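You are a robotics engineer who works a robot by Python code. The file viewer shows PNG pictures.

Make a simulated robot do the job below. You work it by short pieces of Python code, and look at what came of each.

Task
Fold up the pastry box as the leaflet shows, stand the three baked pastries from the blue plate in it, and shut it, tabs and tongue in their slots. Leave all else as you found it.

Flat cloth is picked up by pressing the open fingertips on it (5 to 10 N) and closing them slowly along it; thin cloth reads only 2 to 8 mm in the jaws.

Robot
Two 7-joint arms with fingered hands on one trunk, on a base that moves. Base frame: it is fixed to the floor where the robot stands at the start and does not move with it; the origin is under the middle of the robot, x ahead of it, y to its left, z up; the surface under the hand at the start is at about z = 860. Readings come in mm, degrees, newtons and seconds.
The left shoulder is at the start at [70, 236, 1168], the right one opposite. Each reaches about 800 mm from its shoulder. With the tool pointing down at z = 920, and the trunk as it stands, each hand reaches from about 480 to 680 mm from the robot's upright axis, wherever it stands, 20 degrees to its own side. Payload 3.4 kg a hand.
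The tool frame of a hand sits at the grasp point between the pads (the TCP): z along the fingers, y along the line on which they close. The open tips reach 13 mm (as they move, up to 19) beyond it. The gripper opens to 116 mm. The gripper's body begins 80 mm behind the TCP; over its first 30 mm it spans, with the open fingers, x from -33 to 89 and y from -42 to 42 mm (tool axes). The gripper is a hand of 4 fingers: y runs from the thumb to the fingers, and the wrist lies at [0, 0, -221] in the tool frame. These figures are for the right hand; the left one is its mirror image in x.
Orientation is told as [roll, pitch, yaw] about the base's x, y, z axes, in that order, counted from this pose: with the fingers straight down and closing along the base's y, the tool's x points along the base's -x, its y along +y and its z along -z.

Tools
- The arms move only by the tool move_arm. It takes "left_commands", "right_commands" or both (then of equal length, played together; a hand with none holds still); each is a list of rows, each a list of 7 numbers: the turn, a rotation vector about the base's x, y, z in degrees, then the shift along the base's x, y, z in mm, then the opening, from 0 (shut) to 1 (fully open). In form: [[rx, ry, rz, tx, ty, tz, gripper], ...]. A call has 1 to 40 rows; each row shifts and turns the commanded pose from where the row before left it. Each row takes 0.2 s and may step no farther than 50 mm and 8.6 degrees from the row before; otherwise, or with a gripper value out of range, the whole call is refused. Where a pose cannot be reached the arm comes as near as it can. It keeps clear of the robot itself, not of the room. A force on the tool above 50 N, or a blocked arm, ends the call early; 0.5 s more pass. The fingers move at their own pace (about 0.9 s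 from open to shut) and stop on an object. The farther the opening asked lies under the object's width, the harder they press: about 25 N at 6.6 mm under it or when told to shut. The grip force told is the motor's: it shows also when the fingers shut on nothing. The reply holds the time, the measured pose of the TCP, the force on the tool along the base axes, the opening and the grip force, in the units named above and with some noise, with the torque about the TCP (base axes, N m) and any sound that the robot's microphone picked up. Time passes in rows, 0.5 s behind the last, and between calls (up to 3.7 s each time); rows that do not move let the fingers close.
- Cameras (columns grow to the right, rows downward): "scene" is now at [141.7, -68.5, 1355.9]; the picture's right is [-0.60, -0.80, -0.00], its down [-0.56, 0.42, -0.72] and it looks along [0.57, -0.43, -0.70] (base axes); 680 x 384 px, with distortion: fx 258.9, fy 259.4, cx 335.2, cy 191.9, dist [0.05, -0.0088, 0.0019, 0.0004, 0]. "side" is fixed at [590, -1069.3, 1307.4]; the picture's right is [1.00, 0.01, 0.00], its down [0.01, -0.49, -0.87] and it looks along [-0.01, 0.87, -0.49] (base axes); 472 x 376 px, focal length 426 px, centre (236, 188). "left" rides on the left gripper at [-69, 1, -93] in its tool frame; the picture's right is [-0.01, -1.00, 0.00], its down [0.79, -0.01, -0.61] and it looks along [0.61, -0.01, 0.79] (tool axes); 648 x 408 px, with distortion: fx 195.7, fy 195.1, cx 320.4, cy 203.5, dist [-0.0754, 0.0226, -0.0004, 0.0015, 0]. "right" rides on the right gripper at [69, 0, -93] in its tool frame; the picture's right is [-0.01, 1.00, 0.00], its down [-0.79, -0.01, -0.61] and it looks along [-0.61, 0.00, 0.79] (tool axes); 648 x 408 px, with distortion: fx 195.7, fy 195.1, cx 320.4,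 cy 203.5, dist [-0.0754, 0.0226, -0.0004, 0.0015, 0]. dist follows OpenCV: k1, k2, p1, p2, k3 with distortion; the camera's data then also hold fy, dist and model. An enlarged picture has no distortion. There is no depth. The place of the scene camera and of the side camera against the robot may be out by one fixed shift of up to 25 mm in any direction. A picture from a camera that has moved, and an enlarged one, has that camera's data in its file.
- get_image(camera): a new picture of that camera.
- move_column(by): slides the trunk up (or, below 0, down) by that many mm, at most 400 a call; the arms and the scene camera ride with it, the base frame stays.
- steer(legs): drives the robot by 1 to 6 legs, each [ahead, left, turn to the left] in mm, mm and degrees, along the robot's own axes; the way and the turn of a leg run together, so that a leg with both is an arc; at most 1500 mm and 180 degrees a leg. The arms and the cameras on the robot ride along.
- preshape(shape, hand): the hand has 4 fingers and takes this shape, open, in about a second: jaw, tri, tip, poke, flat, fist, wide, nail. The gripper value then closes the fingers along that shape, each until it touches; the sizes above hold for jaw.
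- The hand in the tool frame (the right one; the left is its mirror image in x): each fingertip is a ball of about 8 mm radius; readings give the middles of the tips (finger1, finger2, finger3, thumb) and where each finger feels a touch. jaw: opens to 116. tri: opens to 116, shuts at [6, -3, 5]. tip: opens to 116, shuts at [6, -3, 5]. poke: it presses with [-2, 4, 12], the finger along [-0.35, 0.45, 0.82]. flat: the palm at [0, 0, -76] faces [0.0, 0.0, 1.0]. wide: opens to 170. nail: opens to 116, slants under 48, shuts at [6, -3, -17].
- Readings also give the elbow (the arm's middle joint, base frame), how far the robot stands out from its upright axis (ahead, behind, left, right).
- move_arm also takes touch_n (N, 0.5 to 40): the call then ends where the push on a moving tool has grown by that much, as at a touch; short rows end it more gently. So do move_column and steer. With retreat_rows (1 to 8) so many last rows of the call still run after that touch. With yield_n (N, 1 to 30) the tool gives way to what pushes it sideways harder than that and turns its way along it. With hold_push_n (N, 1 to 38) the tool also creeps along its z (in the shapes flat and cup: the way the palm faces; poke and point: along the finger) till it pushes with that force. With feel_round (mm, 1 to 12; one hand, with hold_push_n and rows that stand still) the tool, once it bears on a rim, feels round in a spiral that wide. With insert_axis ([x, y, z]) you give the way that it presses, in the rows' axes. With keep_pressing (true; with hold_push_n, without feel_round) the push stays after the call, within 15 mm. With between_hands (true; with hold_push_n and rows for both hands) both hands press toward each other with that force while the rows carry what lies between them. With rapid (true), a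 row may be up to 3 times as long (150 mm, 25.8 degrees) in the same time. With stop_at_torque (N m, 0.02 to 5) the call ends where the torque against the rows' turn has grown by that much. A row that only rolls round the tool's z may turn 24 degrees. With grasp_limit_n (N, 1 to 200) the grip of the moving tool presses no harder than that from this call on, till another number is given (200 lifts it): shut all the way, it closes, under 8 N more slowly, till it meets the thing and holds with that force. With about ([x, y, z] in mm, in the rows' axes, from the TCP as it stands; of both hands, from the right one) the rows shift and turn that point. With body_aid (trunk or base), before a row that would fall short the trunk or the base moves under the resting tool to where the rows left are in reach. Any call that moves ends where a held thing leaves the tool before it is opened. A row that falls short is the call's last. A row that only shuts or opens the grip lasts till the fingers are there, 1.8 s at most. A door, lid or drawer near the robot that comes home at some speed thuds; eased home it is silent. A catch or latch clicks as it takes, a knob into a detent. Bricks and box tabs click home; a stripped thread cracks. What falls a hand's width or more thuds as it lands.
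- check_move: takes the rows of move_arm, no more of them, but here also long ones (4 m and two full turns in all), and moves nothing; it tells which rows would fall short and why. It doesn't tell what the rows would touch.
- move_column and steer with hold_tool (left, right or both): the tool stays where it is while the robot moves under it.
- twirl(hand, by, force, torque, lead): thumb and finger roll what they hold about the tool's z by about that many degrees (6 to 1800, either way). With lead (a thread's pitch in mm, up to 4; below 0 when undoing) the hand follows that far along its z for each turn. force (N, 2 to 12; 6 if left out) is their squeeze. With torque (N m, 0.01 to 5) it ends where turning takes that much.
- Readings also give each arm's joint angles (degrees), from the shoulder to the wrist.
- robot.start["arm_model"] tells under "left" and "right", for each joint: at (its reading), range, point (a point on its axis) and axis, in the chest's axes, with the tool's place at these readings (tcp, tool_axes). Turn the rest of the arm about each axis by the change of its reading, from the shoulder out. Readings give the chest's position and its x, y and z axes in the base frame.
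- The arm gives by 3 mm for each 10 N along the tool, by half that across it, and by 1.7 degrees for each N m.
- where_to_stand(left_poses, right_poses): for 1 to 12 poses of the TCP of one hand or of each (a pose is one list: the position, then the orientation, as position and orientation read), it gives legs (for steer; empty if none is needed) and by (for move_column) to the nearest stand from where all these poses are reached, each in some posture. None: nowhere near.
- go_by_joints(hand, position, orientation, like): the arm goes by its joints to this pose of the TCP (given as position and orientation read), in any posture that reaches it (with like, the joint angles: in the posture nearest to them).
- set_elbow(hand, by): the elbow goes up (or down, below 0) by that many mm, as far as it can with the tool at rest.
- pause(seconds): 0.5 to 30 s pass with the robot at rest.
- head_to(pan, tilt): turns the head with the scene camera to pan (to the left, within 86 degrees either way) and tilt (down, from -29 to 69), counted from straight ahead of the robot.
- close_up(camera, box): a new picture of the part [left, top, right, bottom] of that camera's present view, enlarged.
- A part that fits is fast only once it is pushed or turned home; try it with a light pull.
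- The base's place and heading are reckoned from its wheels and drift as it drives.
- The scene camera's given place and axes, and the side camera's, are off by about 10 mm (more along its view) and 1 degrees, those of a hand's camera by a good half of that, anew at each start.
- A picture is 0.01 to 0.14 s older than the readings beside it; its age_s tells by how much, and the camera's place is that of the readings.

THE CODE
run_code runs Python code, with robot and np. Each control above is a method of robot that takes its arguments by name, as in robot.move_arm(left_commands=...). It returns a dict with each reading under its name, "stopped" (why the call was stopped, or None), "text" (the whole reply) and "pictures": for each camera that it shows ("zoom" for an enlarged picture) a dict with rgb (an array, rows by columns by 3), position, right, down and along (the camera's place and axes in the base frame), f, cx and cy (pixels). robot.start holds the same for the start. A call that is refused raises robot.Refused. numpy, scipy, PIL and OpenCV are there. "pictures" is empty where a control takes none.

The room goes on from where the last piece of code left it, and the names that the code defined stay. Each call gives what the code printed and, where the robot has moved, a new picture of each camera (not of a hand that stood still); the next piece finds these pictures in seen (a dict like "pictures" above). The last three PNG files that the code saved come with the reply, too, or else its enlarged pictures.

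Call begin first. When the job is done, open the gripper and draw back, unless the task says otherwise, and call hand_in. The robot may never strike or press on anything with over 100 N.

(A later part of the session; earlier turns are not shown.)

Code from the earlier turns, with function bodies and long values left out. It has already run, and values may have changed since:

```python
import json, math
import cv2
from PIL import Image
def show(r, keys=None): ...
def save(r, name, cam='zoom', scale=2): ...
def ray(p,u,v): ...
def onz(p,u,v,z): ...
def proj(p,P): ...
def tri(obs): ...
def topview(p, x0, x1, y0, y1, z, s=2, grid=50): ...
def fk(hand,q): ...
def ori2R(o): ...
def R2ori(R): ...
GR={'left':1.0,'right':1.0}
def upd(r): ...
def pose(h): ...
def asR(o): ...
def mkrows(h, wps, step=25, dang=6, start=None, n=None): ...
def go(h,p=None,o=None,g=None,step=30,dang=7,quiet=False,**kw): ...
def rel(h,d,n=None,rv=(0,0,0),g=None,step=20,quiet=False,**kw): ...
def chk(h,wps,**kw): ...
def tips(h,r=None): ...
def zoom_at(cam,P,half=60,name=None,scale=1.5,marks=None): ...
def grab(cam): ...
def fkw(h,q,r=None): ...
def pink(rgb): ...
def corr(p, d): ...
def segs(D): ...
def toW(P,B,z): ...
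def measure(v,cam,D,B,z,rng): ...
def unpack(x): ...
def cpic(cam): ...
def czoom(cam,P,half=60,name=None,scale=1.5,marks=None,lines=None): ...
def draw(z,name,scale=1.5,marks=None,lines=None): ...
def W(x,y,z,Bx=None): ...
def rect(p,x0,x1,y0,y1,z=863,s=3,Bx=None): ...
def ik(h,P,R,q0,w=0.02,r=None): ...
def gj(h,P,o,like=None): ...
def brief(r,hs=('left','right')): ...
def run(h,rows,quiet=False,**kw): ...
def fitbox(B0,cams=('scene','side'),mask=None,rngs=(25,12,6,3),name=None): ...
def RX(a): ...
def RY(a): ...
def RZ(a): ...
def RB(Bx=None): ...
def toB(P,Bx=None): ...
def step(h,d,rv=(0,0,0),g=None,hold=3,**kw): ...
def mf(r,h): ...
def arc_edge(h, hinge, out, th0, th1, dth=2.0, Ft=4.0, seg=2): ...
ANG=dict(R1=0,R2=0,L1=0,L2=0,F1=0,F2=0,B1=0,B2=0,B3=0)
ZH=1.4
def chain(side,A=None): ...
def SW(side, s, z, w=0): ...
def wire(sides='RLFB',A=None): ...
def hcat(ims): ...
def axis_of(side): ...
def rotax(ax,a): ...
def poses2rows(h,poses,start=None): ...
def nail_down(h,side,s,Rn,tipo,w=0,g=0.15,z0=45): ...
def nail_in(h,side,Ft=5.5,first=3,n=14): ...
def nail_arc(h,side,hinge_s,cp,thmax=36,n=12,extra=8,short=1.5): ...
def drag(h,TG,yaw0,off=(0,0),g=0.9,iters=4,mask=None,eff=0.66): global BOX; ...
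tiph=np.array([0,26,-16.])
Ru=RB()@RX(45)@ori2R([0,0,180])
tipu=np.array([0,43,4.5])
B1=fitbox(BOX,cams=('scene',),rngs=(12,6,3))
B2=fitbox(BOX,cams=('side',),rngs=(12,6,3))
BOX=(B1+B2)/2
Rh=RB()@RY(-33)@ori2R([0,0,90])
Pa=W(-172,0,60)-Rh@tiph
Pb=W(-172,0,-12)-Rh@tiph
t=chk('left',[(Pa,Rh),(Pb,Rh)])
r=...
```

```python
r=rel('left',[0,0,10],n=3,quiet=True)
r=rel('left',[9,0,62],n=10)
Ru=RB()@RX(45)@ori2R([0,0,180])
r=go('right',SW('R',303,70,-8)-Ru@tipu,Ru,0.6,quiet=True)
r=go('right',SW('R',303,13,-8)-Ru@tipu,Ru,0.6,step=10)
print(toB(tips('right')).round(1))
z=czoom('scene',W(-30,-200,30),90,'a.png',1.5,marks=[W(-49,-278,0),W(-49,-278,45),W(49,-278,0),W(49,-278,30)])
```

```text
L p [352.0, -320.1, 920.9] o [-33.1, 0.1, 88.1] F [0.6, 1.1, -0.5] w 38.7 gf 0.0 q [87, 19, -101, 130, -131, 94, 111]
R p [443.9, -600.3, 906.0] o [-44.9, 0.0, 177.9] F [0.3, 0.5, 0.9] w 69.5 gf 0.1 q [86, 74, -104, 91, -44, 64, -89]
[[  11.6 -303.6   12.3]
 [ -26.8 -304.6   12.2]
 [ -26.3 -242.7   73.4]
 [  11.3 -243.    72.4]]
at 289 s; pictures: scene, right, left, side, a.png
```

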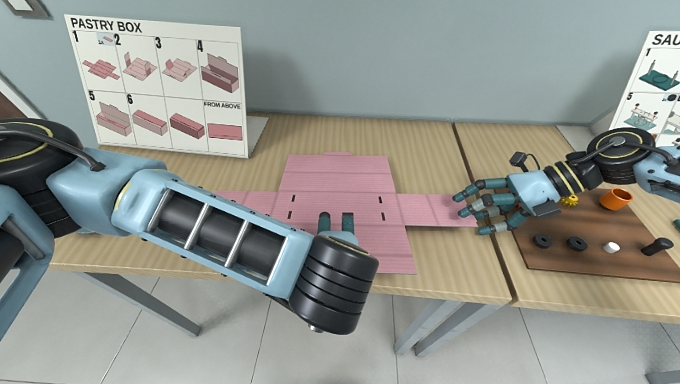

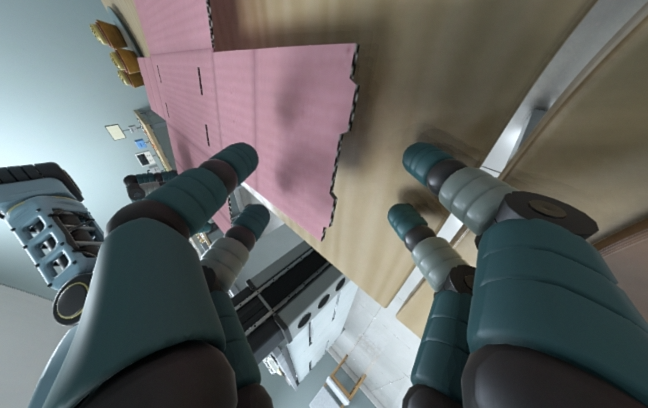

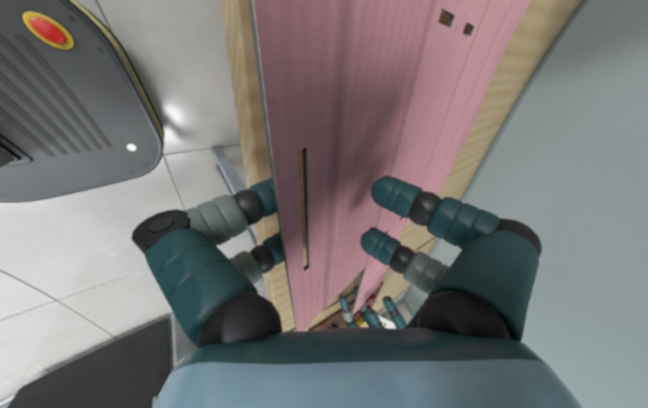

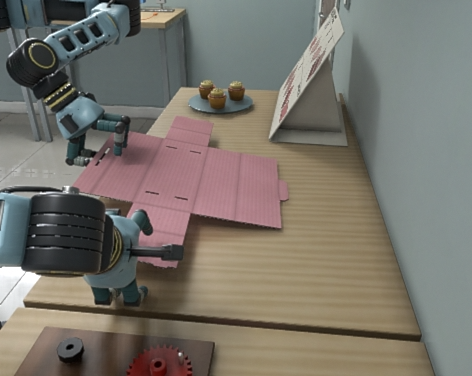

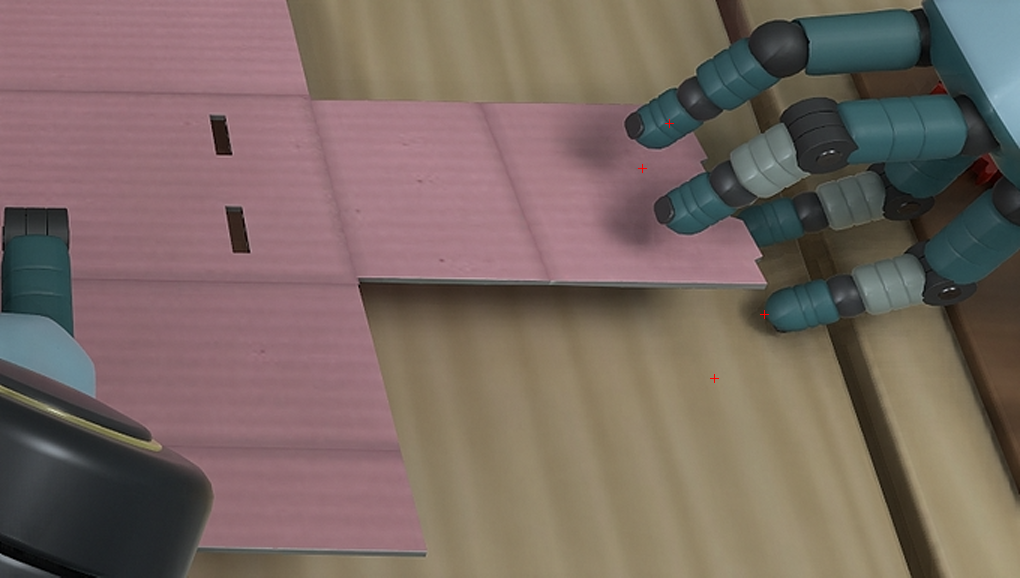

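```python
r=go('right',SW('R',265,11,0)-Ru@tipu,Ru,0.6,step=8,quiet=True)
r=go('left',W(-149,0,-2)-Rh@tiph,Rh,step=7,quiet=True)
r=go('left',W(-149,0,-12)-Rh@tiph,Rh,step=4,quiet=True)
r=go('left',W(-178,0,-12)-Rh@tiph,Rh,step=8,quiet=True)
r=go('left',W(-178,0,70)-Rh@tiph,Rh,quiet=True)
r=go('left',W(-60,100,100),[0,0,30],quiet=True)
r=upd(robot.preshape(shape='jaw',hand='left')); GR['left']=1.0
r=go('left',W(0,85,80),[0,0,BOX[2]],0.4,quiet=True)
z=czoom('scene',W(0,-60,20),150,'a.png',1.5,lines=wire())
```

```text
at 302 s; pictures: scene, right, left, side, a.png
```

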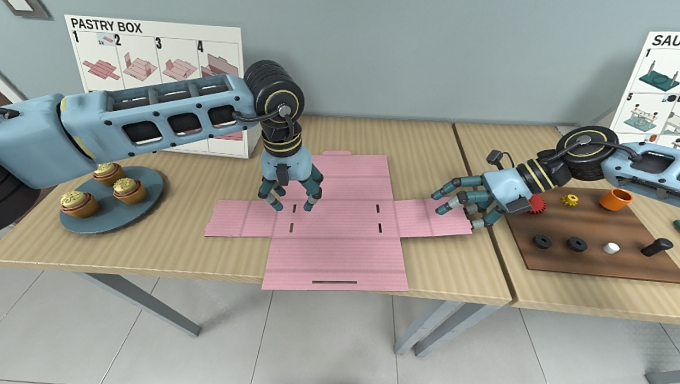

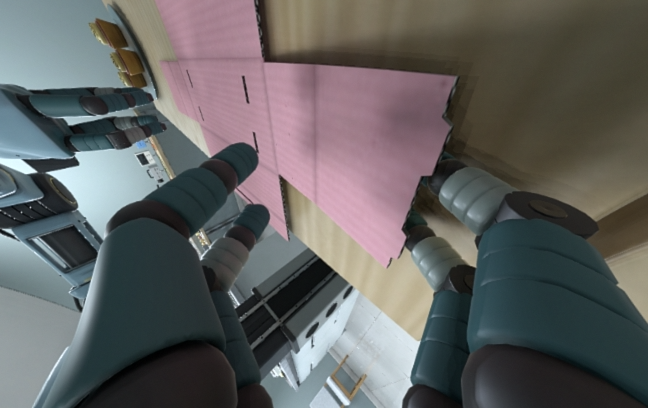

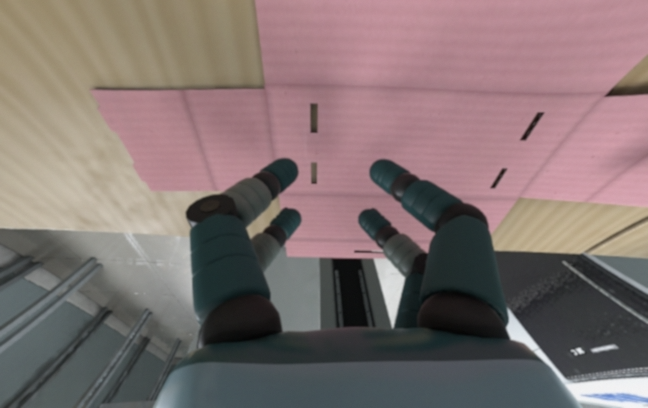

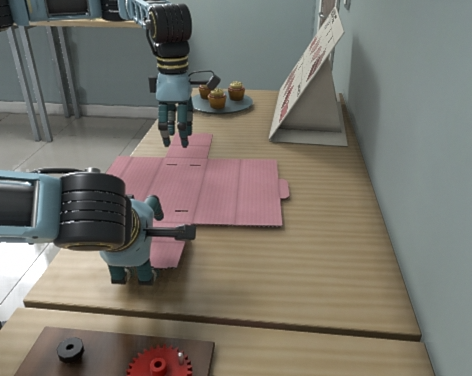

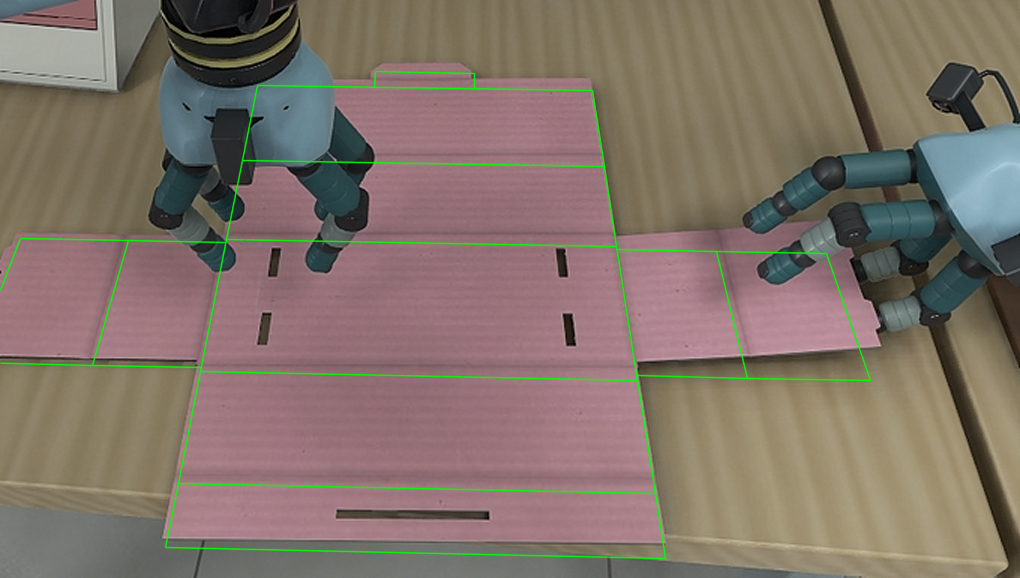

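```python
def press(h,P,o,g=0.3,F=12):
    go(h,P+[0,0,45],o,g,quiet=True); go(h,P+[0,0,23],o,g,quiet=True)
    rel(h,[0,0,-7],n=3,quiet=True)
    return run(h,[[0,0,0,0,0,0,g]]*8,hold_push_n=F,keep_pressing=True)
r=press('left',W(5,88,0),[0,0,BOX[2]])
BOX=fitbox(BOX+[5,0,0],mask=lambda S:S[:,1]>-140,rngs=(12,6,3))
YAW={'left':0,'right':180}
def lean(h,side,a,yaw=None):
    # a>0: the wrist leans outward, to that side
    ax,out=axis_of(side); return rotax(ax,-a)@RB()@ori2R([0,0,YAW[h] if yaw is None else yaw])
def polar(side,s0,z0,r_,th,off=0,w=0):
    t=np.radians(th); return SW(side,s0+r_*np.cos(t)+off*np.sin(t),z0+r_*np.sin(t)-off*np.cos(t),w)
print(np.abs(lean('right','R',45)-Ru).max())
def raise_wps(h,side,keys,tip,s0=135,off=9.5):
    return [(polar(side,s0,ZH,r_,th,off)-lean(h,side,a)@tip,lean(h,side,a),None) for th,r_,a in keys]
wps=raise_wps('right','R',[(18,130,45),(30,125,45),(40,116,40),(50,106,35),(60,97,25)],tipu)
r=run('right',mkrows('right',wps,step=8,dang=4)+[[0,0,0,0,0,0,.6]]*4)
ANG['R1']=60
z=czoom('scene',W(0,-170,50),90,'a.png',1.4,lines=wire('R'))
```

```text
L p [470.0, -236.3, 876.2] o [-0.1, -0.1, -1.9] F [-0.3, 0.8, 12.2] w 34.3 gf 0.0 q [84, 28, -96, 90, -95, 81, -30]
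   left_mean force: [-0.24, 0.5, 10.4]
   left_still pressing with: 12
   left_touch: [[-18.6, 28.1, 13.9], [19.4, 28.0, 14.0], [18.9, -26.8, 14.0], [-17.3, -27.8, 14.3]]
   right_mean force: [0.06, -0.48, -0.34]
   right_touch: [-, [-19.1, 38.6, -14.1], -, -]
box [ 465.7 -321.9   -1.8] n 127 med 0.38
0.0018431066215614175
R p [461.9, -475.9, 963.5] o [-25.2, 0.0, 178.0] F [-0.8, -1.8, -0.3] w 69.8 gf 0.0 q [106, 54, -111, 102, -64, 62, -48]
   left_mean force: [-0.86, 0.31, 11.36]
   left_still pressing with: 12
   left_touch: [[-18.6, 27.5, 13.7], [18.1, 27.6, 14.4], [18.3, -27.5, 14.2], [-13.8, -27.9, 13.8]]
   right_mean force: [-0.11, -1.24, -0.12]
   right_touch: [[19.8, 34.7, 5.1], [-19.0, 34.6, 3.6], -, -]
at 313 s; pictures: scene, right, left, side, a.png
```

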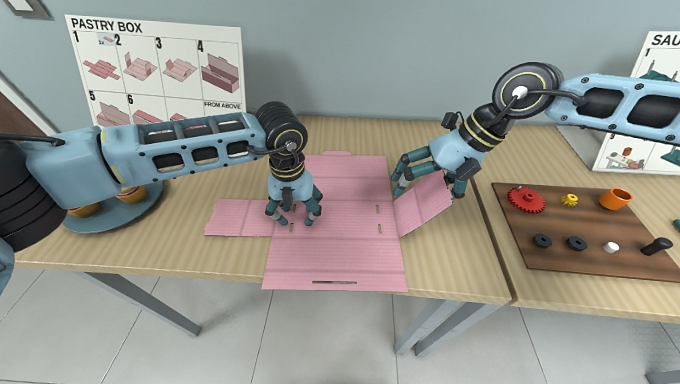

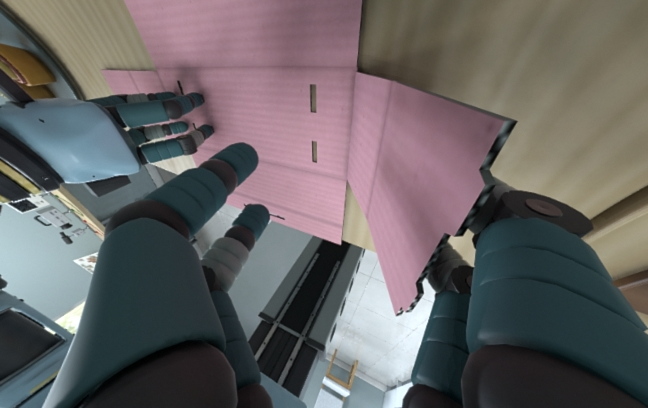

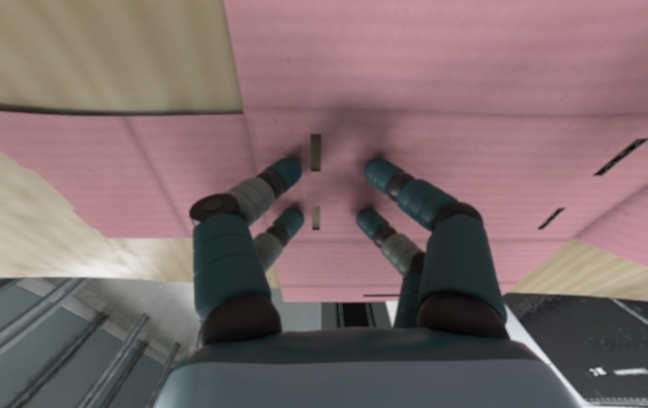

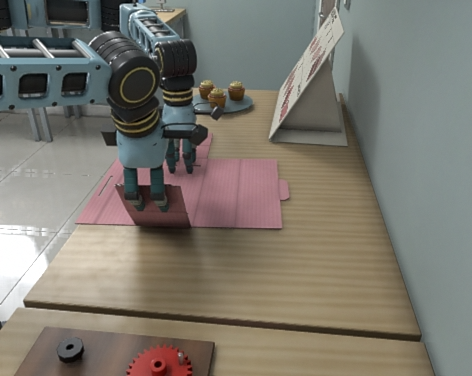

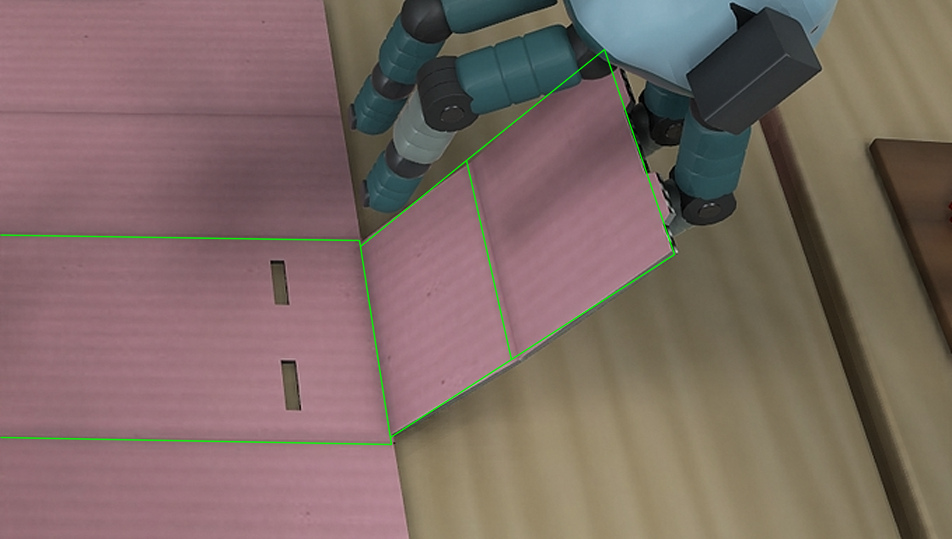

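```python
wps=raise_wps('right','R',[(70,90,15),(80,85,8),(90,82,0),(100,80,-5),(112,80,-10)],tipu)
r=run('right',mkrows('right',wps,step=8,dang=4)+[[0,0,0,0,0,0,.6]]*4)
ANG['R1']=112
z1=czoom('scene',W(0,-130,70),80); a=draw(z1,None,1.0,lines=wire('R'))
for th in (104,96,88,80,72):
    r=run('right',mkrows('right',raise_wps('right','R',[(th,82,0)],tipu),step=8,dang=4)+[[0,0,0,0,0,0,.6]]*4,quiet=True)
    print(th,mf(r,'right'),r.get('right_touch'))
ANG['R1']=90
z2=czoom('scene',W(0,-130,70),80); b=draw(z2,None,1.0,lines=wire('R'))
Image.fromarray(hcat([a,b])).save('a.png')
```

```text
R p [462.4, -394.4, 936.1] o [10.0, 0.1, 178.1] F [-1.0, -0.7, 0.7] w 68.4 gf 0.1 q [108, 15, -116, 87, -74, 80, -23]
   left_mean force: [0.0, -1.78, 11.66]
   left_still pressing with: 12
   left_touch: [[-18.0, 28.4, 14.7], [18.8, 28.0, 13.7], [20.0, -26.6, 13.6], [-16.7, -28.1, 14.1]]
   right_mean force: [-0.27, -1.02, 0.65]
   right_touch: [[18.6, 35.4, 5.8], [-18.9, 34.8, 5.3], -, -]
104 [-0.37 -0.61  0.01] None
96 [-0.11 -0.43 -0.04] None
88 [-0.15 -0.41  0.23] None
80 [-0.28 -0.42  0.21] None
72 [ 0.06 -0.11  0.12] None
at 327 s; pictures: scene, right, side, a.png
```

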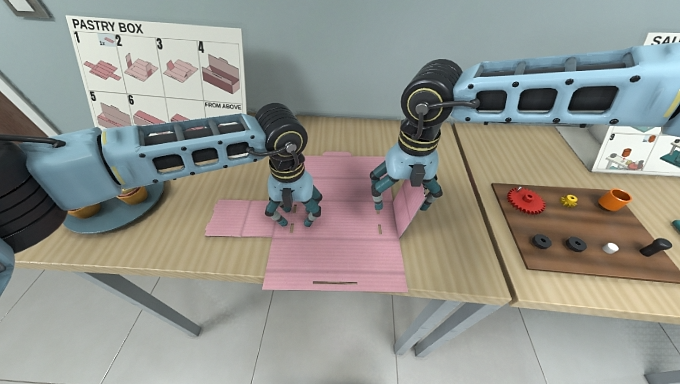

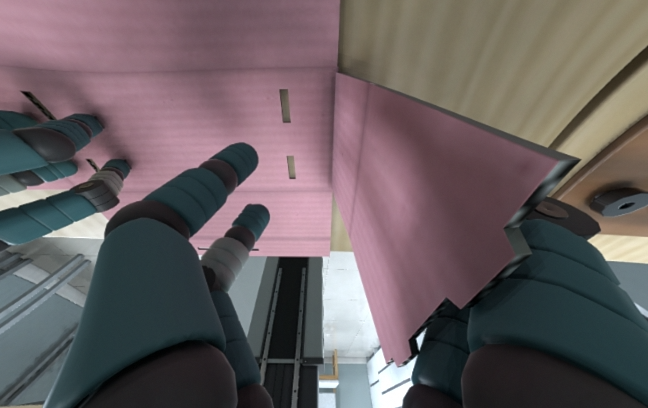

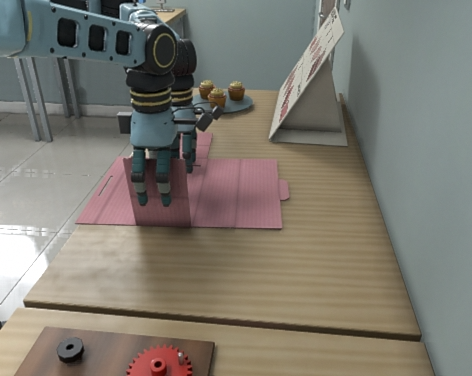

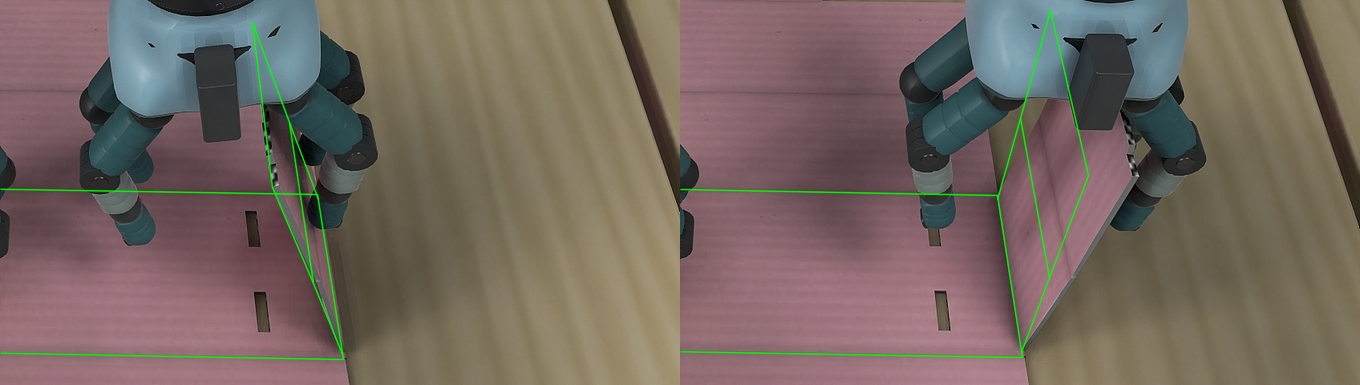

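```python
def elev(p,side,w,s0,s1,z0=-10,z1=170,k=3,model=True,marks=None,flip=None):
    ss=np.arange(s0,s1,1/k); zs=np.arange(z1,z0,-1/k)
    if flip is None: flip=side in'LF'
    if flip: ss=ss[::-1]
    S_,Z_=np.meshgrid(ss,zs); o=SW(side,0,0,w); es=SW(side,1,0,w)-o
    P=o+S_.ravel()[:,None]*es+Z_.ravel()[:,None]*np.array([0,0,1.])
    uv=proj(p,P).reshape(S_.shape+(2,)).astype(np.float32)
    im=cv2.remap(np.ascontiguousarray(p['rgb']),uv[...,0],uv[...,1],cv2.INTER_CUBIC)
    px=lambda s,z:(int(round(((s1-s) if flip else (s-s0))*k)),int(round((z1-z)*k)))
    for s in range(int(math.ceil(s0/20))*20,int(s1),20):
        cv2.putText(im,str(s),(px(s,0)[0]-12,12),0,0.38,(255,255,0),1)
        for zz in range(0,int(z1),20): cv2.drawMarker(im,px(s,zz),(0,0,255),cv2.MARKER_CROSS,5,1)
    for zz in range(0,int(z1),20): cv2.putText(im,str(zz),(2,px(0,zz)[1]+4),0,0.38,(255,255,0),1)
    if model:
        for sd,sg in ((side,1),)+((({'F':'B','B':'F','L':'R','R':'L'}[side]),-1),):
            C,T=chain(sd)
            for c in C: cv2.circle(im,px(sg*c[0],c[1]),4,(0,255,0),1,cv2.LINE_AA)
    if marks is not None:
        for m in np.atleast_2d(marks): cv2.circle(im,px((m-o)@es,m[2]-860),int(8*k),(255,80,0),1,cv2.LINE_AA)
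    return im
def out(*ims,name='a.png'): Image.fromarray(hcat(list(ims))).save(name)
r=go('right',polar('R',135,ZH,82,72,9.5)-lean('right','R',10)@tipu+[0,-14,0],lean('right','R',10),0.8,step=8,quiet=True)
r=rel('right',[0,-25,110],quiet=True)
ANG['R1']=72
z=czoom('scene',W(-49,-160,70),90)
out(elev(z,'R',-49,80,260))
```

```text
at 330 s; pictures: scene, right, side, a.png
```

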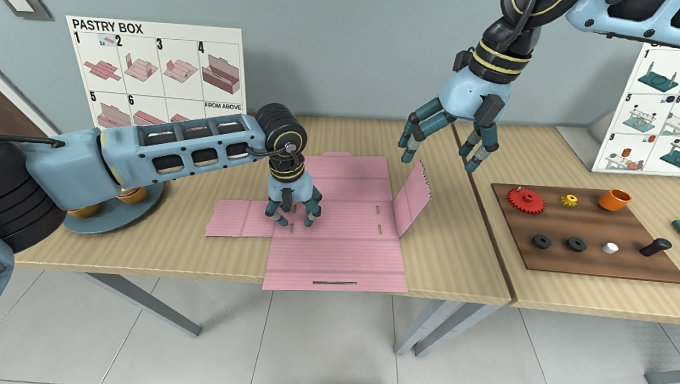

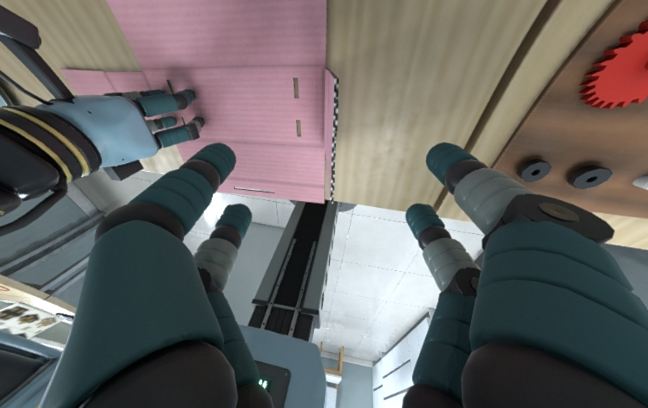

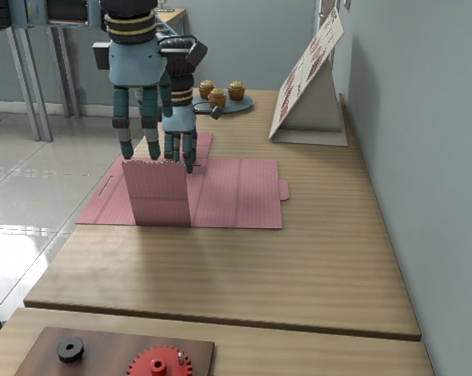

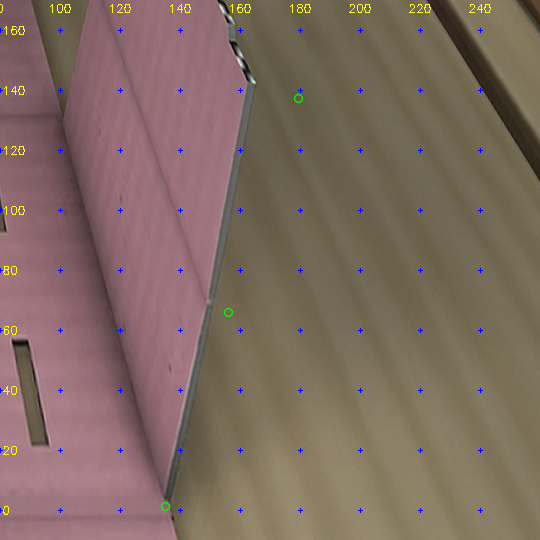

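```python
ZH=2.5; ANG['R1']=79
def shape(h,s,g=None):
    upd(robot.preshape(shape=s,hand=h)); GR[h]=1.0
    if g is not None: run(h,[[0,0,0,0,0,0,g]]*4,quiet=True)
r=rel('left',[0,0,40],quiet=True)
Ul=lean('left','L',45)
r=go('left',SW('L',303,110)-Ul@tipu,Ul,0.6,quiet=True)
BOX=fitbox(BOX,mask=lambda S:S[:,1]>-130,rngs=(6,3))
r=go('right',W(-150,-150,190),[0,0,135],quiet=True)
shape('right','nail',.34)
Rh=RB()@RY(-33)@ori2R([0,0,90])
Pa=W(-174,3,70)-Rh@tiph; Pb=W(-174,3,-12)-Rh@tiph
t=chk('right',[(Pa,Rh),(Pb,Rh)])
if 'every row' in t:
    r=go('right',Pa,Rh,quiet=True); r=go('right',W(-174,3,5)-Rh@tiph,Rh,quiet=True); r=go('right',Pb,Rh,step=5,touch_n=3,quiet=True)
    r=go('right',W(-152,3,-12)-Rh@tiph,Rh,step=4,touch_n=2)
    print(toB(tips('right')).round(1))
    r=rel('right',[0,0,10],n=3,quiet=True)
    r=rel('right',[8,0,62],n=10)
    r=go('left',SW('L',303,14,-8)-Ul@tipu,Ul,0.6,step=12)
z=czoom('scene',W(-30,200,30),90,'a.png',1.2)
```

```text
box [ 465.9 -321.3   -1.7] n 133 med 0.24
every row is in reach
R p [343.3, -315.7, 848.5] o [-33.1, 0.0, 88.4] F [-0.3, -0.1, -0.4] w 39.2 gf 0.1 q [110, -6, -129, 122, -122, 68, 140]
[[-153.6  -17.3  -12.8]
 [-153.5   21.1  -12.5]
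 [-109.8   20.2   16.3]
 [-109.4  -17.1   16.2]]
R p [351.6, -315.0, 920.1] o [-33.1, 0.0, 88.4] F [-0.2, 0.6, -0.2] w 39.2 gf 0.0 q [120, 2, -120, 127, -111, 69, 131]
L p [465.4, -46.0, 908.0] o [-44.9, 0.4, -2.1] F [-0.3, -0.1, 0.7] w 69.2 gf 0.1 q [65, 67, -75, 81, -53, 75, -88]
at 354 s; pictures: scene, right, left, side, a.png
```

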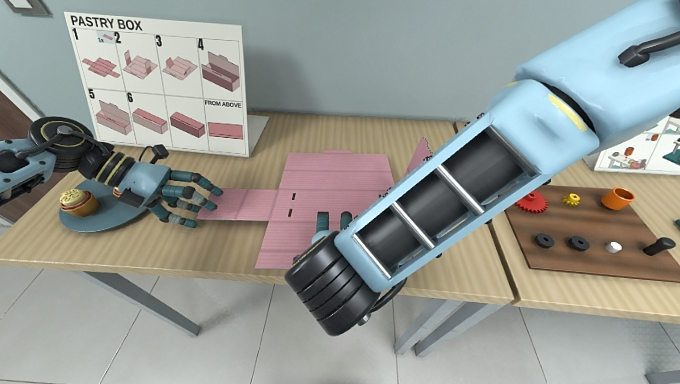

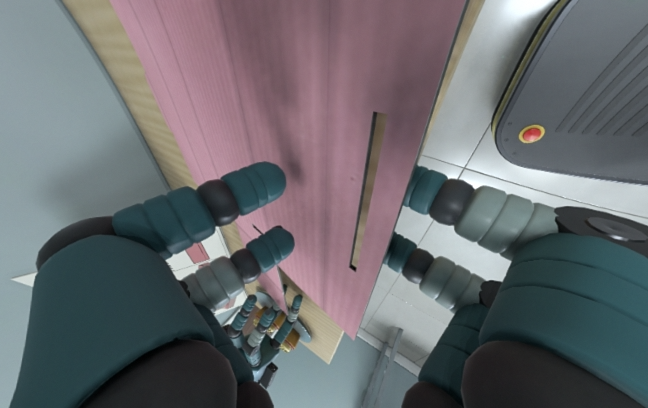

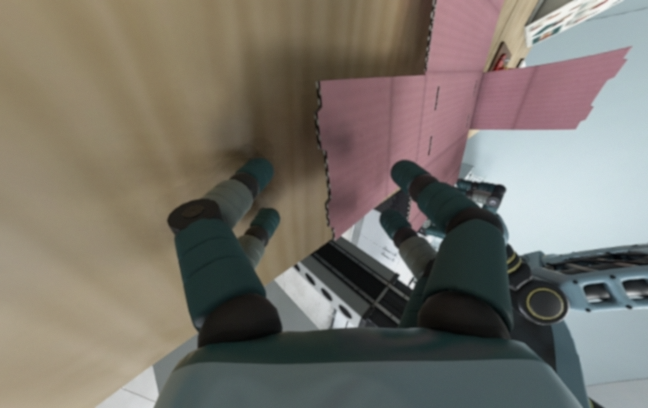

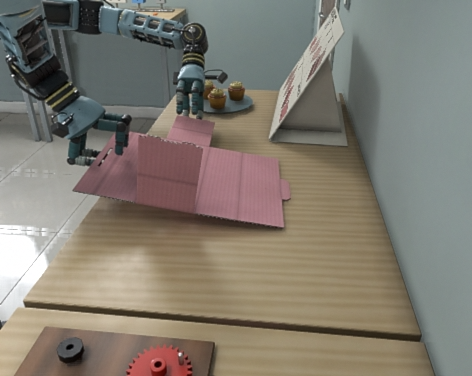

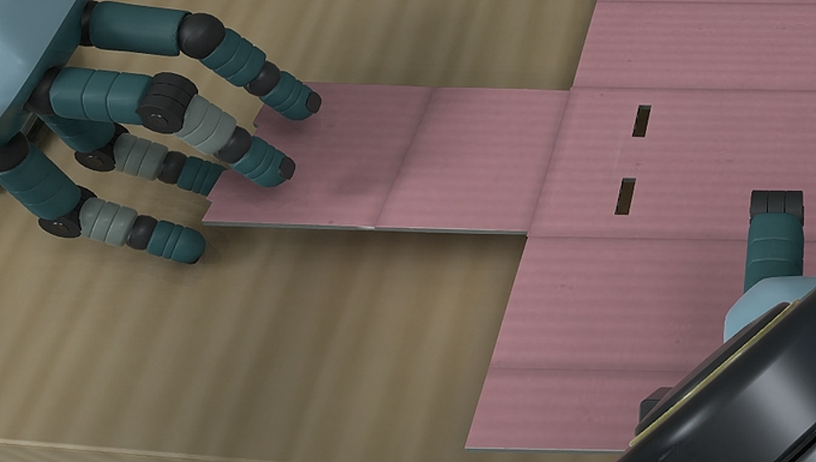

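```python
r=go('left',SW('L',265,12,2)-Ul@tipu,Ul,0.6,step=8,quiet=True)
r=go('right',W(-152,3,-2)-Rh@tiph,Rh,step=7,quiet=True)
r=go('right',W(-152,3,-12)-Rh@tiph,Rh,step=4,quiet=True)
r=go('right',W(-180,3,-12)-Rh@tiph,Rh,step=8,quiet=True)
r=go('right',W(-180,3,70)-Rh@tiph,Rh,quiet=True)
r=go('right',W(-110,-30,120),[0,0,150],quiet=True)
shape('right','jaw',0.3)
r=go('right',W(-20,-45,90),[0,0,180+BOX[2]],quiet=True)
r=press('right',W(4,-66,0),[0,0,180+BOX[2]])
BOX=fitbox(BOX+[3,0,0],mask=lambda S:abs(S[:,1])<140,rngs=(12,6,3))
z=czoom('scene',W(0,60,20),150,'a.png',1.2,lines=wire())
```

```text
R p [466.9, -388.6, 876.6] o [-0.3, 0.0, 178.3] F [-0.2, -0.6, 10.5] w 36.1 gf 0.0 q [100, 21, -115, 88, -80, 69, -25]
   left_mean force: [-0.09, 0.32, -0.35]
   left_touch: [-, [18.8, 38.6, -13.0], -, -]
   right_mean force: [0.12, -1.03, 10.57]
   right_still pressing with: 12
   right_touch: [-, [-13.6, 27.5, 12.8], [-17.5, -28.6, 13.6], [17.4, -29.4, 13.6]]
box [ 469.4 -322.9   -1.8] n 113 med 0.32
at 374 s; pictures: scene, right, left, side, a.png
```

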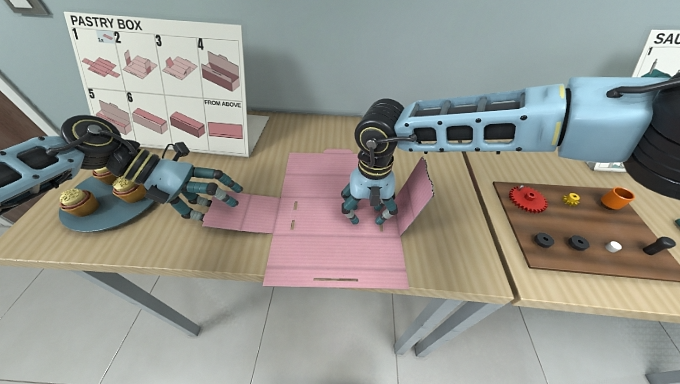

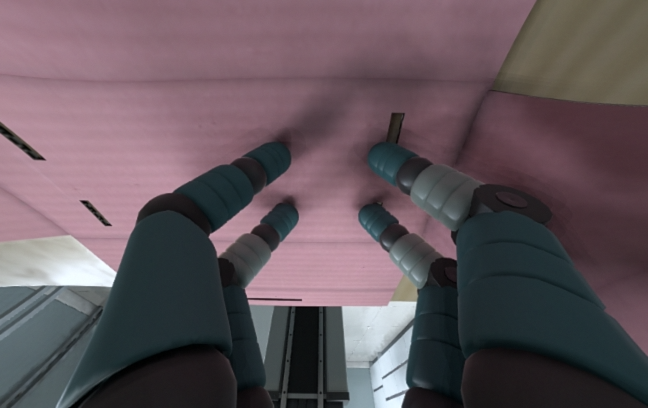

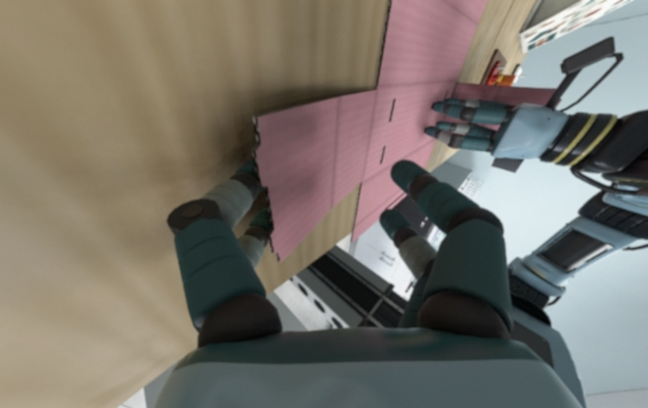

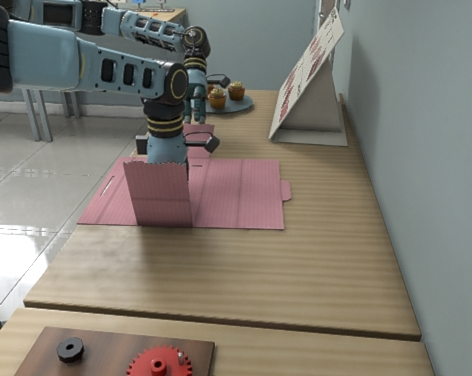

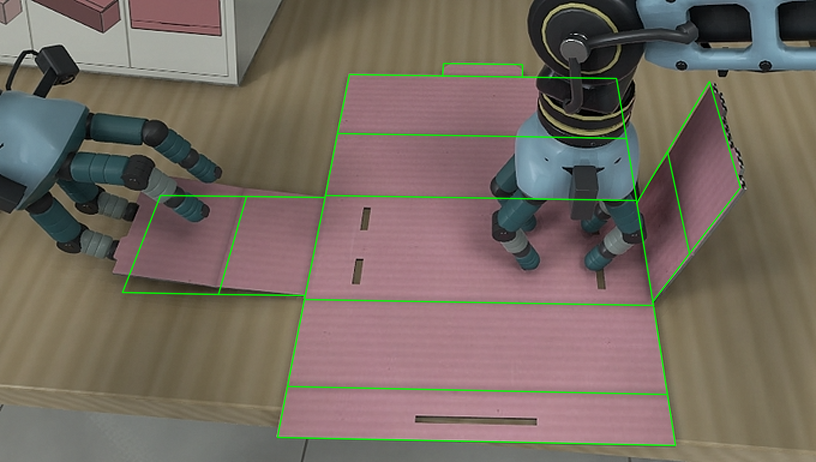

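```python
wps=raise_wps('left','L',[(18,130,45),(30,125,45),(40,116,40),(50,106,35),(60,97,25),(70,90,15),(80,85,8),(90,82,3),(100,80,0),(114,80,0)],tipu)
r=run('left',mkrows('left',wps,step=8,dang=4)+[[0,0,0,0,0,0,.6]]*4)
r=run('left',mkrows('left',raise_wps('left','L',[(100,82,0),(85,84,5),(68,86,10)],tipu),step=8,dang=4),quiet=True)
r=rel('left',[0,25,110],g=0.8,quiet=True)
ANG['L1']=80
z=czoom('scene',W(-49,160,70),90)
out(elev(z,'L',-49,80,260))
```

```text
L p [470.0, -254.1, 944.6] o [0.0, 0.3, -2.0] F [0.5, 1.0, 1.6] w 69.4 gf 0.1 q [91, 26, -92, 89, -89, 88, -28]
   left_mean force: [0.25, 0.91, 0.29]
   left_touch: [[-19.1, 36.5, 6.8], [18.7, 36.4, 7.8], -, -]
   right_mean force: [0.39, -0.03, 12.59]
   right_still pressing with: 12
   right_touch: [-, [-14.0, 27.0, 13.8], [-17.5, -28.4, 14.1], -]
at 385 s; pictures: scene, left, side, a.png
```

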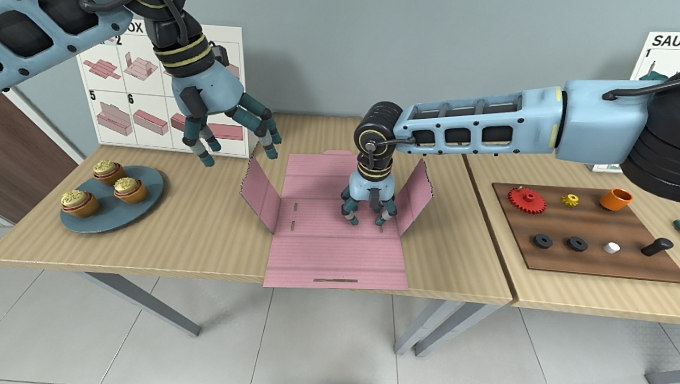

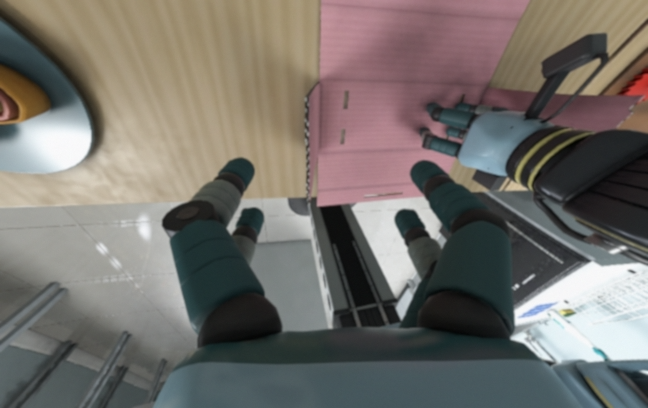

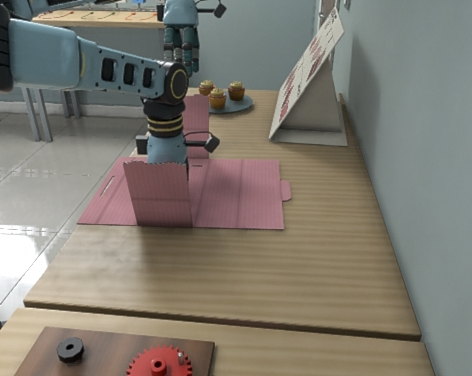

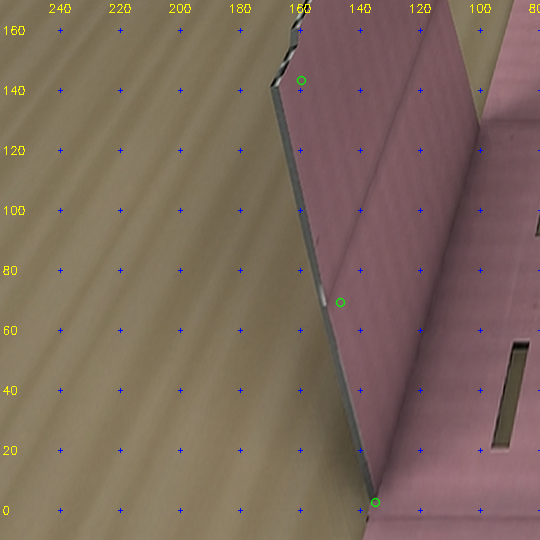

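```python
ANG['L1']=77
r=rel('right',[0,0,30],quiet=True)
r=go('right',W(-90,-60,70),[0,0,180+BOX[2]],quiet=True)
r=go('right',W(-95,-70,70),[0,0,100+BOX[2]],quiet=True)
r=press('right',W(-90,-95,0),[0,0,90+BOX[2]],g=0.2,F=14)
def flap_pose(h,side,t1,t2,L=50,lag=0,w=0,s0=135,L1=68):
    ax,o=axis_of(side); ap=np.array([s0,ZH])+L1*np.array([np.cos(np.radians(t1)),np.sin(np.radians(t1))])
    pin=polar(side,ap[0],ap[1],L,t1+t2,1.35,w); R=lean(h,side,90-(t1+t2)+lag)
    return pin-R@np.array([0,0,5.]),R
KEY=[(77,0),(77,12),(76,25),(71,40),(65,55),(57,70),(50,82),(41,96),(33,108)]
P0,Rp=flap_pose('left','L',77,0)
r=go('left',flap_pose('left','L',77,0,110)[0],Rp,0.4,quiet=True)
r=go('left',P0,Rp,0.4,step=12)
t=chk('left',[flap_pose('left','L',*k) for k in KEY[1:]])
z=czoom('scene',W(-49,160,90),90)
out(elev(z,'L',-49,80,260),elev(z,'L',-19,80,260,marks=tips('left'),model=False))
```

```text
R p [376.6, -416.5, 877.1] o [-0.1, 0.3, 88.4] F [0.0, -2.4, 14.4] w 23.5 gf 0.1 q [109, 29, -123, 114, -84, 62, 80]
   left_mean force: [0.09, -0.14, 0.13]
   right_mean force: [-0.17, -2.4, 11.92]
   right_still pressing with: 14
   right_touch: [[16.6, 21.2, 15.2], [-20.7, 21.0, 13.7], [-19.4, -20.7, 14.1], [17.2, -21.0, 14.0]]
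L p [474.0, -161.0, 982.6] o [-13.1, 0.2, -1.7] F [0.0, -0.2, 0.4] w 46.1 gf 0.1 q [88, 48, -83, 97, -81, 86, -43]
   right_still pressing with: 14
   right_touch: [[16.7, 21.6, 13.5], [-19.9, 20.7, 14.7], [-19.9, -21.0, 13.7], [17.1, -22.4, 13.7]]
every row is in reach
at 399 s; pictures: scene, right, left, side, a.png
```

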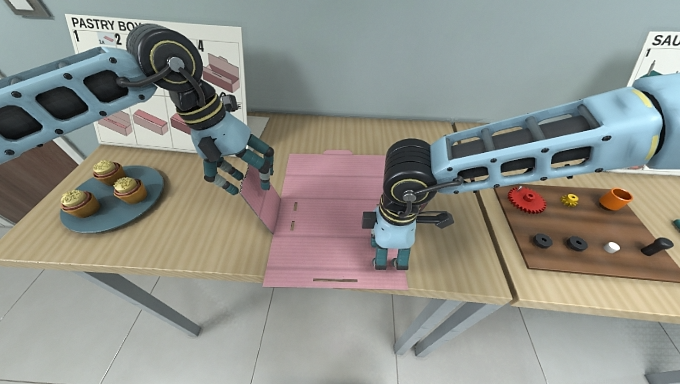

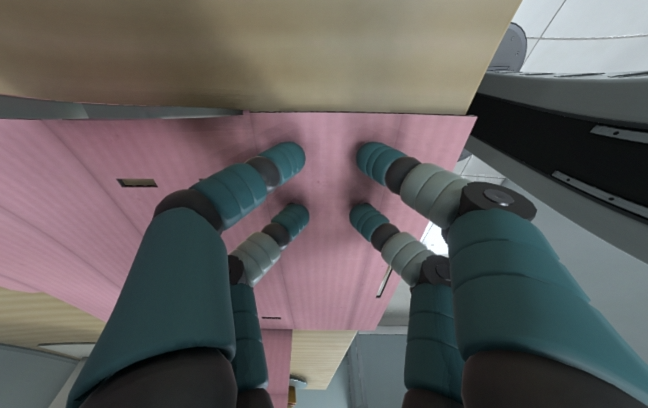

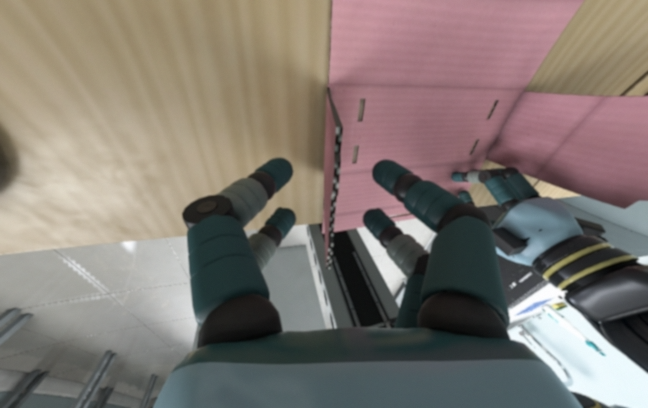

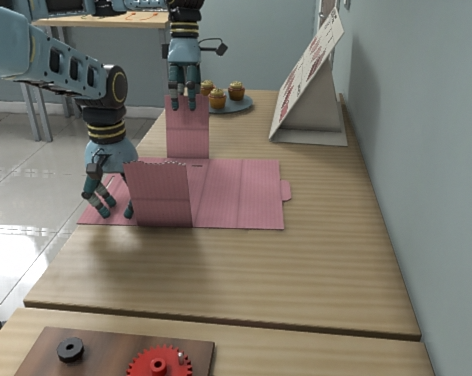

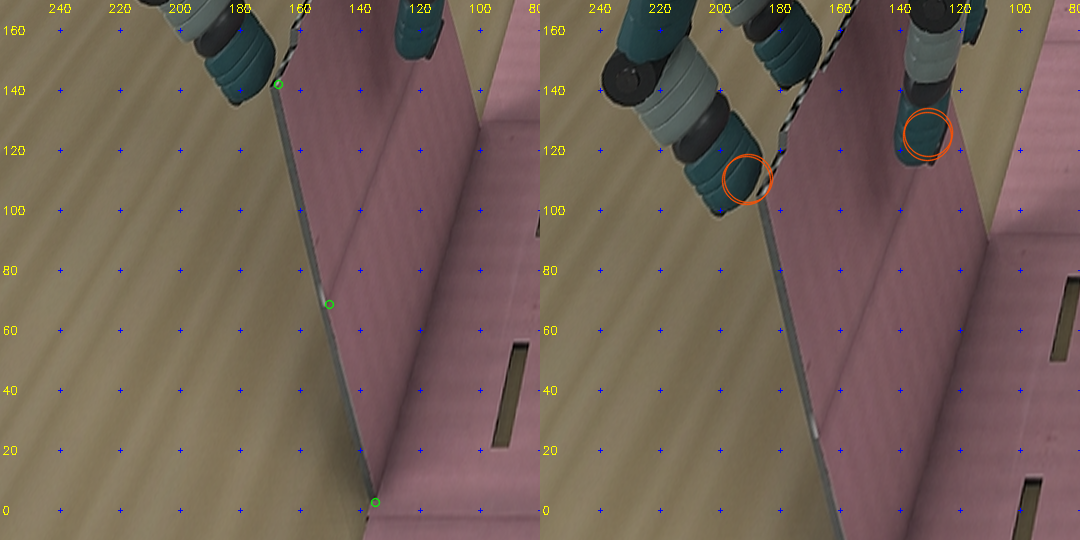

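```python
r=run('left',[[0,0,0,0,0,0,0.0]]*5,grasp_limit_n=15)
def fold_keys(h,side,keys,**kw):
    for k in keys:
        P,R=flap_pose(h,side,*k,**kw)
        r=run(h,mkrows(h,[(P,R,None)],step=5,dang=3.5)+[[0,0,0,0,0,0,GR[h]]]*3,quiet=True)
        print(k,mf(r,h),r[h+'_ft_torque'],r[h+'_grip_width'])
        if r['stopped'] or 'short' in r['text'] or np.linalg.norm(mf(r,h))>14: print('halt'); break
    ANG[side+'1'],ANG[side+'2']=k[:2]
    return r
r=fold_keys('left','L',KEY[1:5])
z=czoom('scene',W(-49,160,70),90)
out(elev(z,'L',-49,60,260))
```

```text
L p [474.7, -159.9, 981.3] o [-13.1, 0.2, -1.7] F [-0.2, -0.5, 0.7] w 1.6 gf 14.7 q [88, 48, -83, 96, -82, 86, -43]
   left_mean force: [-0.22, -0.05, 0.13]
   left_touch: [[-19.6, -1.0, 4.5], [19.2, 0.3, 4.0], [18.4, -3.3, 3.7], [-19.3, -4.1, 4.3]]
   right_mean force: [-0.37, -2.49, 14.47]
   right_still pressing with: 14
   right_touch: [[17.8, 20.4, 15.1], [-18.3, 20.5, 13.7], [-18.5, -20.7, 13.5], [17.6, -20.5, 13.9]]
(77, 12) [ 0.17  0.08 -0.25] [-0.08, 0.02, 0.04] 1.5
(76, 25) [ 1.2  -0.2   3.82] [-0.05, -0.01, 0.01] 1.9
(71, 40) [ 2.12  0.85 10.09] [0.09, 0.01, 0.03] 1.7
(65, 55) [3.58 0.59 4.98] [0.01, -0.08, 0.0] 1.5
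at 408 s; pictures: scene, left, side, a.png
```

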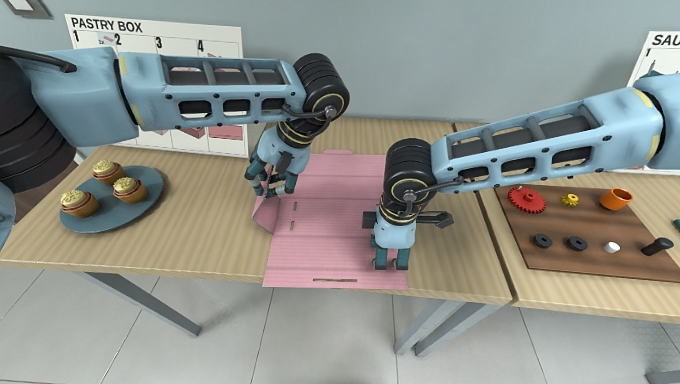

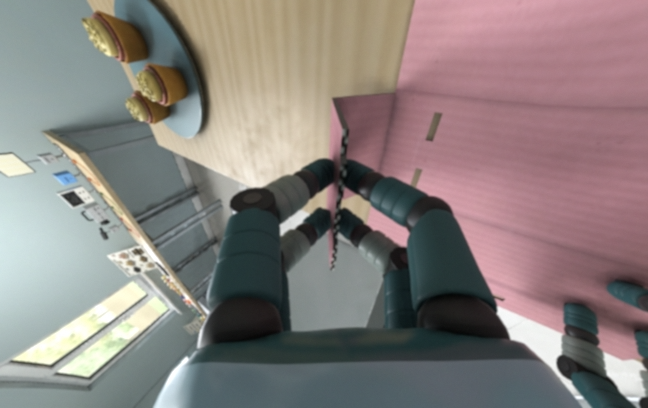

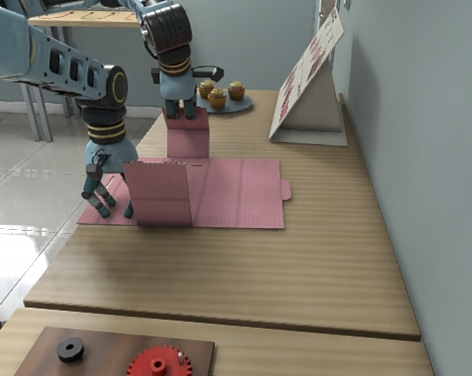

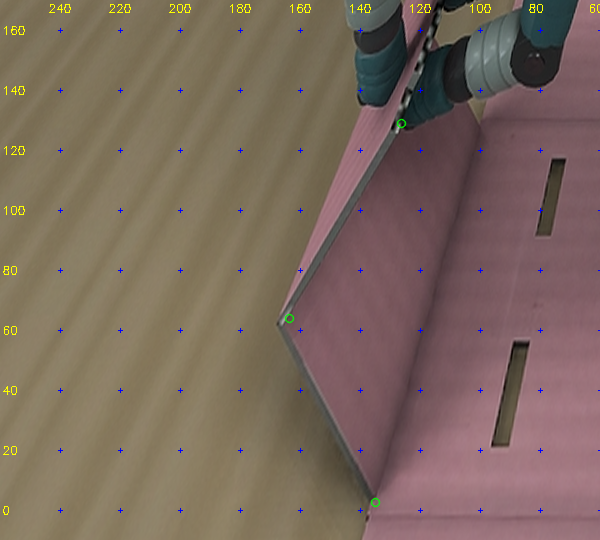

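```python
r=fold_keys('left','L',KEY[5:]+[(30,114)])
z=czoom('scene',W(-49,160,50),90); a=elev(z,'L',-49,60,260)
r=run('left',[[0,0,0,0,0,0,g] for g in (0.1,0.2,0.3,0.4,0.5,0.6,0.6,0.6)],quiet=True)
p,R=pose('left')
r=go('left',p-R[:,2]*45+[0,0,30],lean('left','L',-30),step=10,quiet=True)
r=go('left',SW('L',140,190),lean('left','L',0),quiet=True)
z=czoom('scene',W(-49,160,50),90); b=elev(z,'L',-49,60,260)
out(a,b)
```

```text
(57, 70) [2.16 0.37 4.03] [0.02, -0.08, 0.03] 0.8
(50, 82) [ 2.31 -0.31  2.48] [-0.05, -0.03, 0.07] 0.7
(41, 96) [ 2.86 -0.48  2.18] [-0.05, -0.09, 0.09] 0.7
(33, 108) [-0.35 -0.06  2.22] [0.02, -0.05, 0.06] 0.8
(30, 114) [-0.69 -0.91  1.48] [-0.08, 0.01, 0.03] 0.8
at 423 s; pictures: scene, left, side, a.png
```

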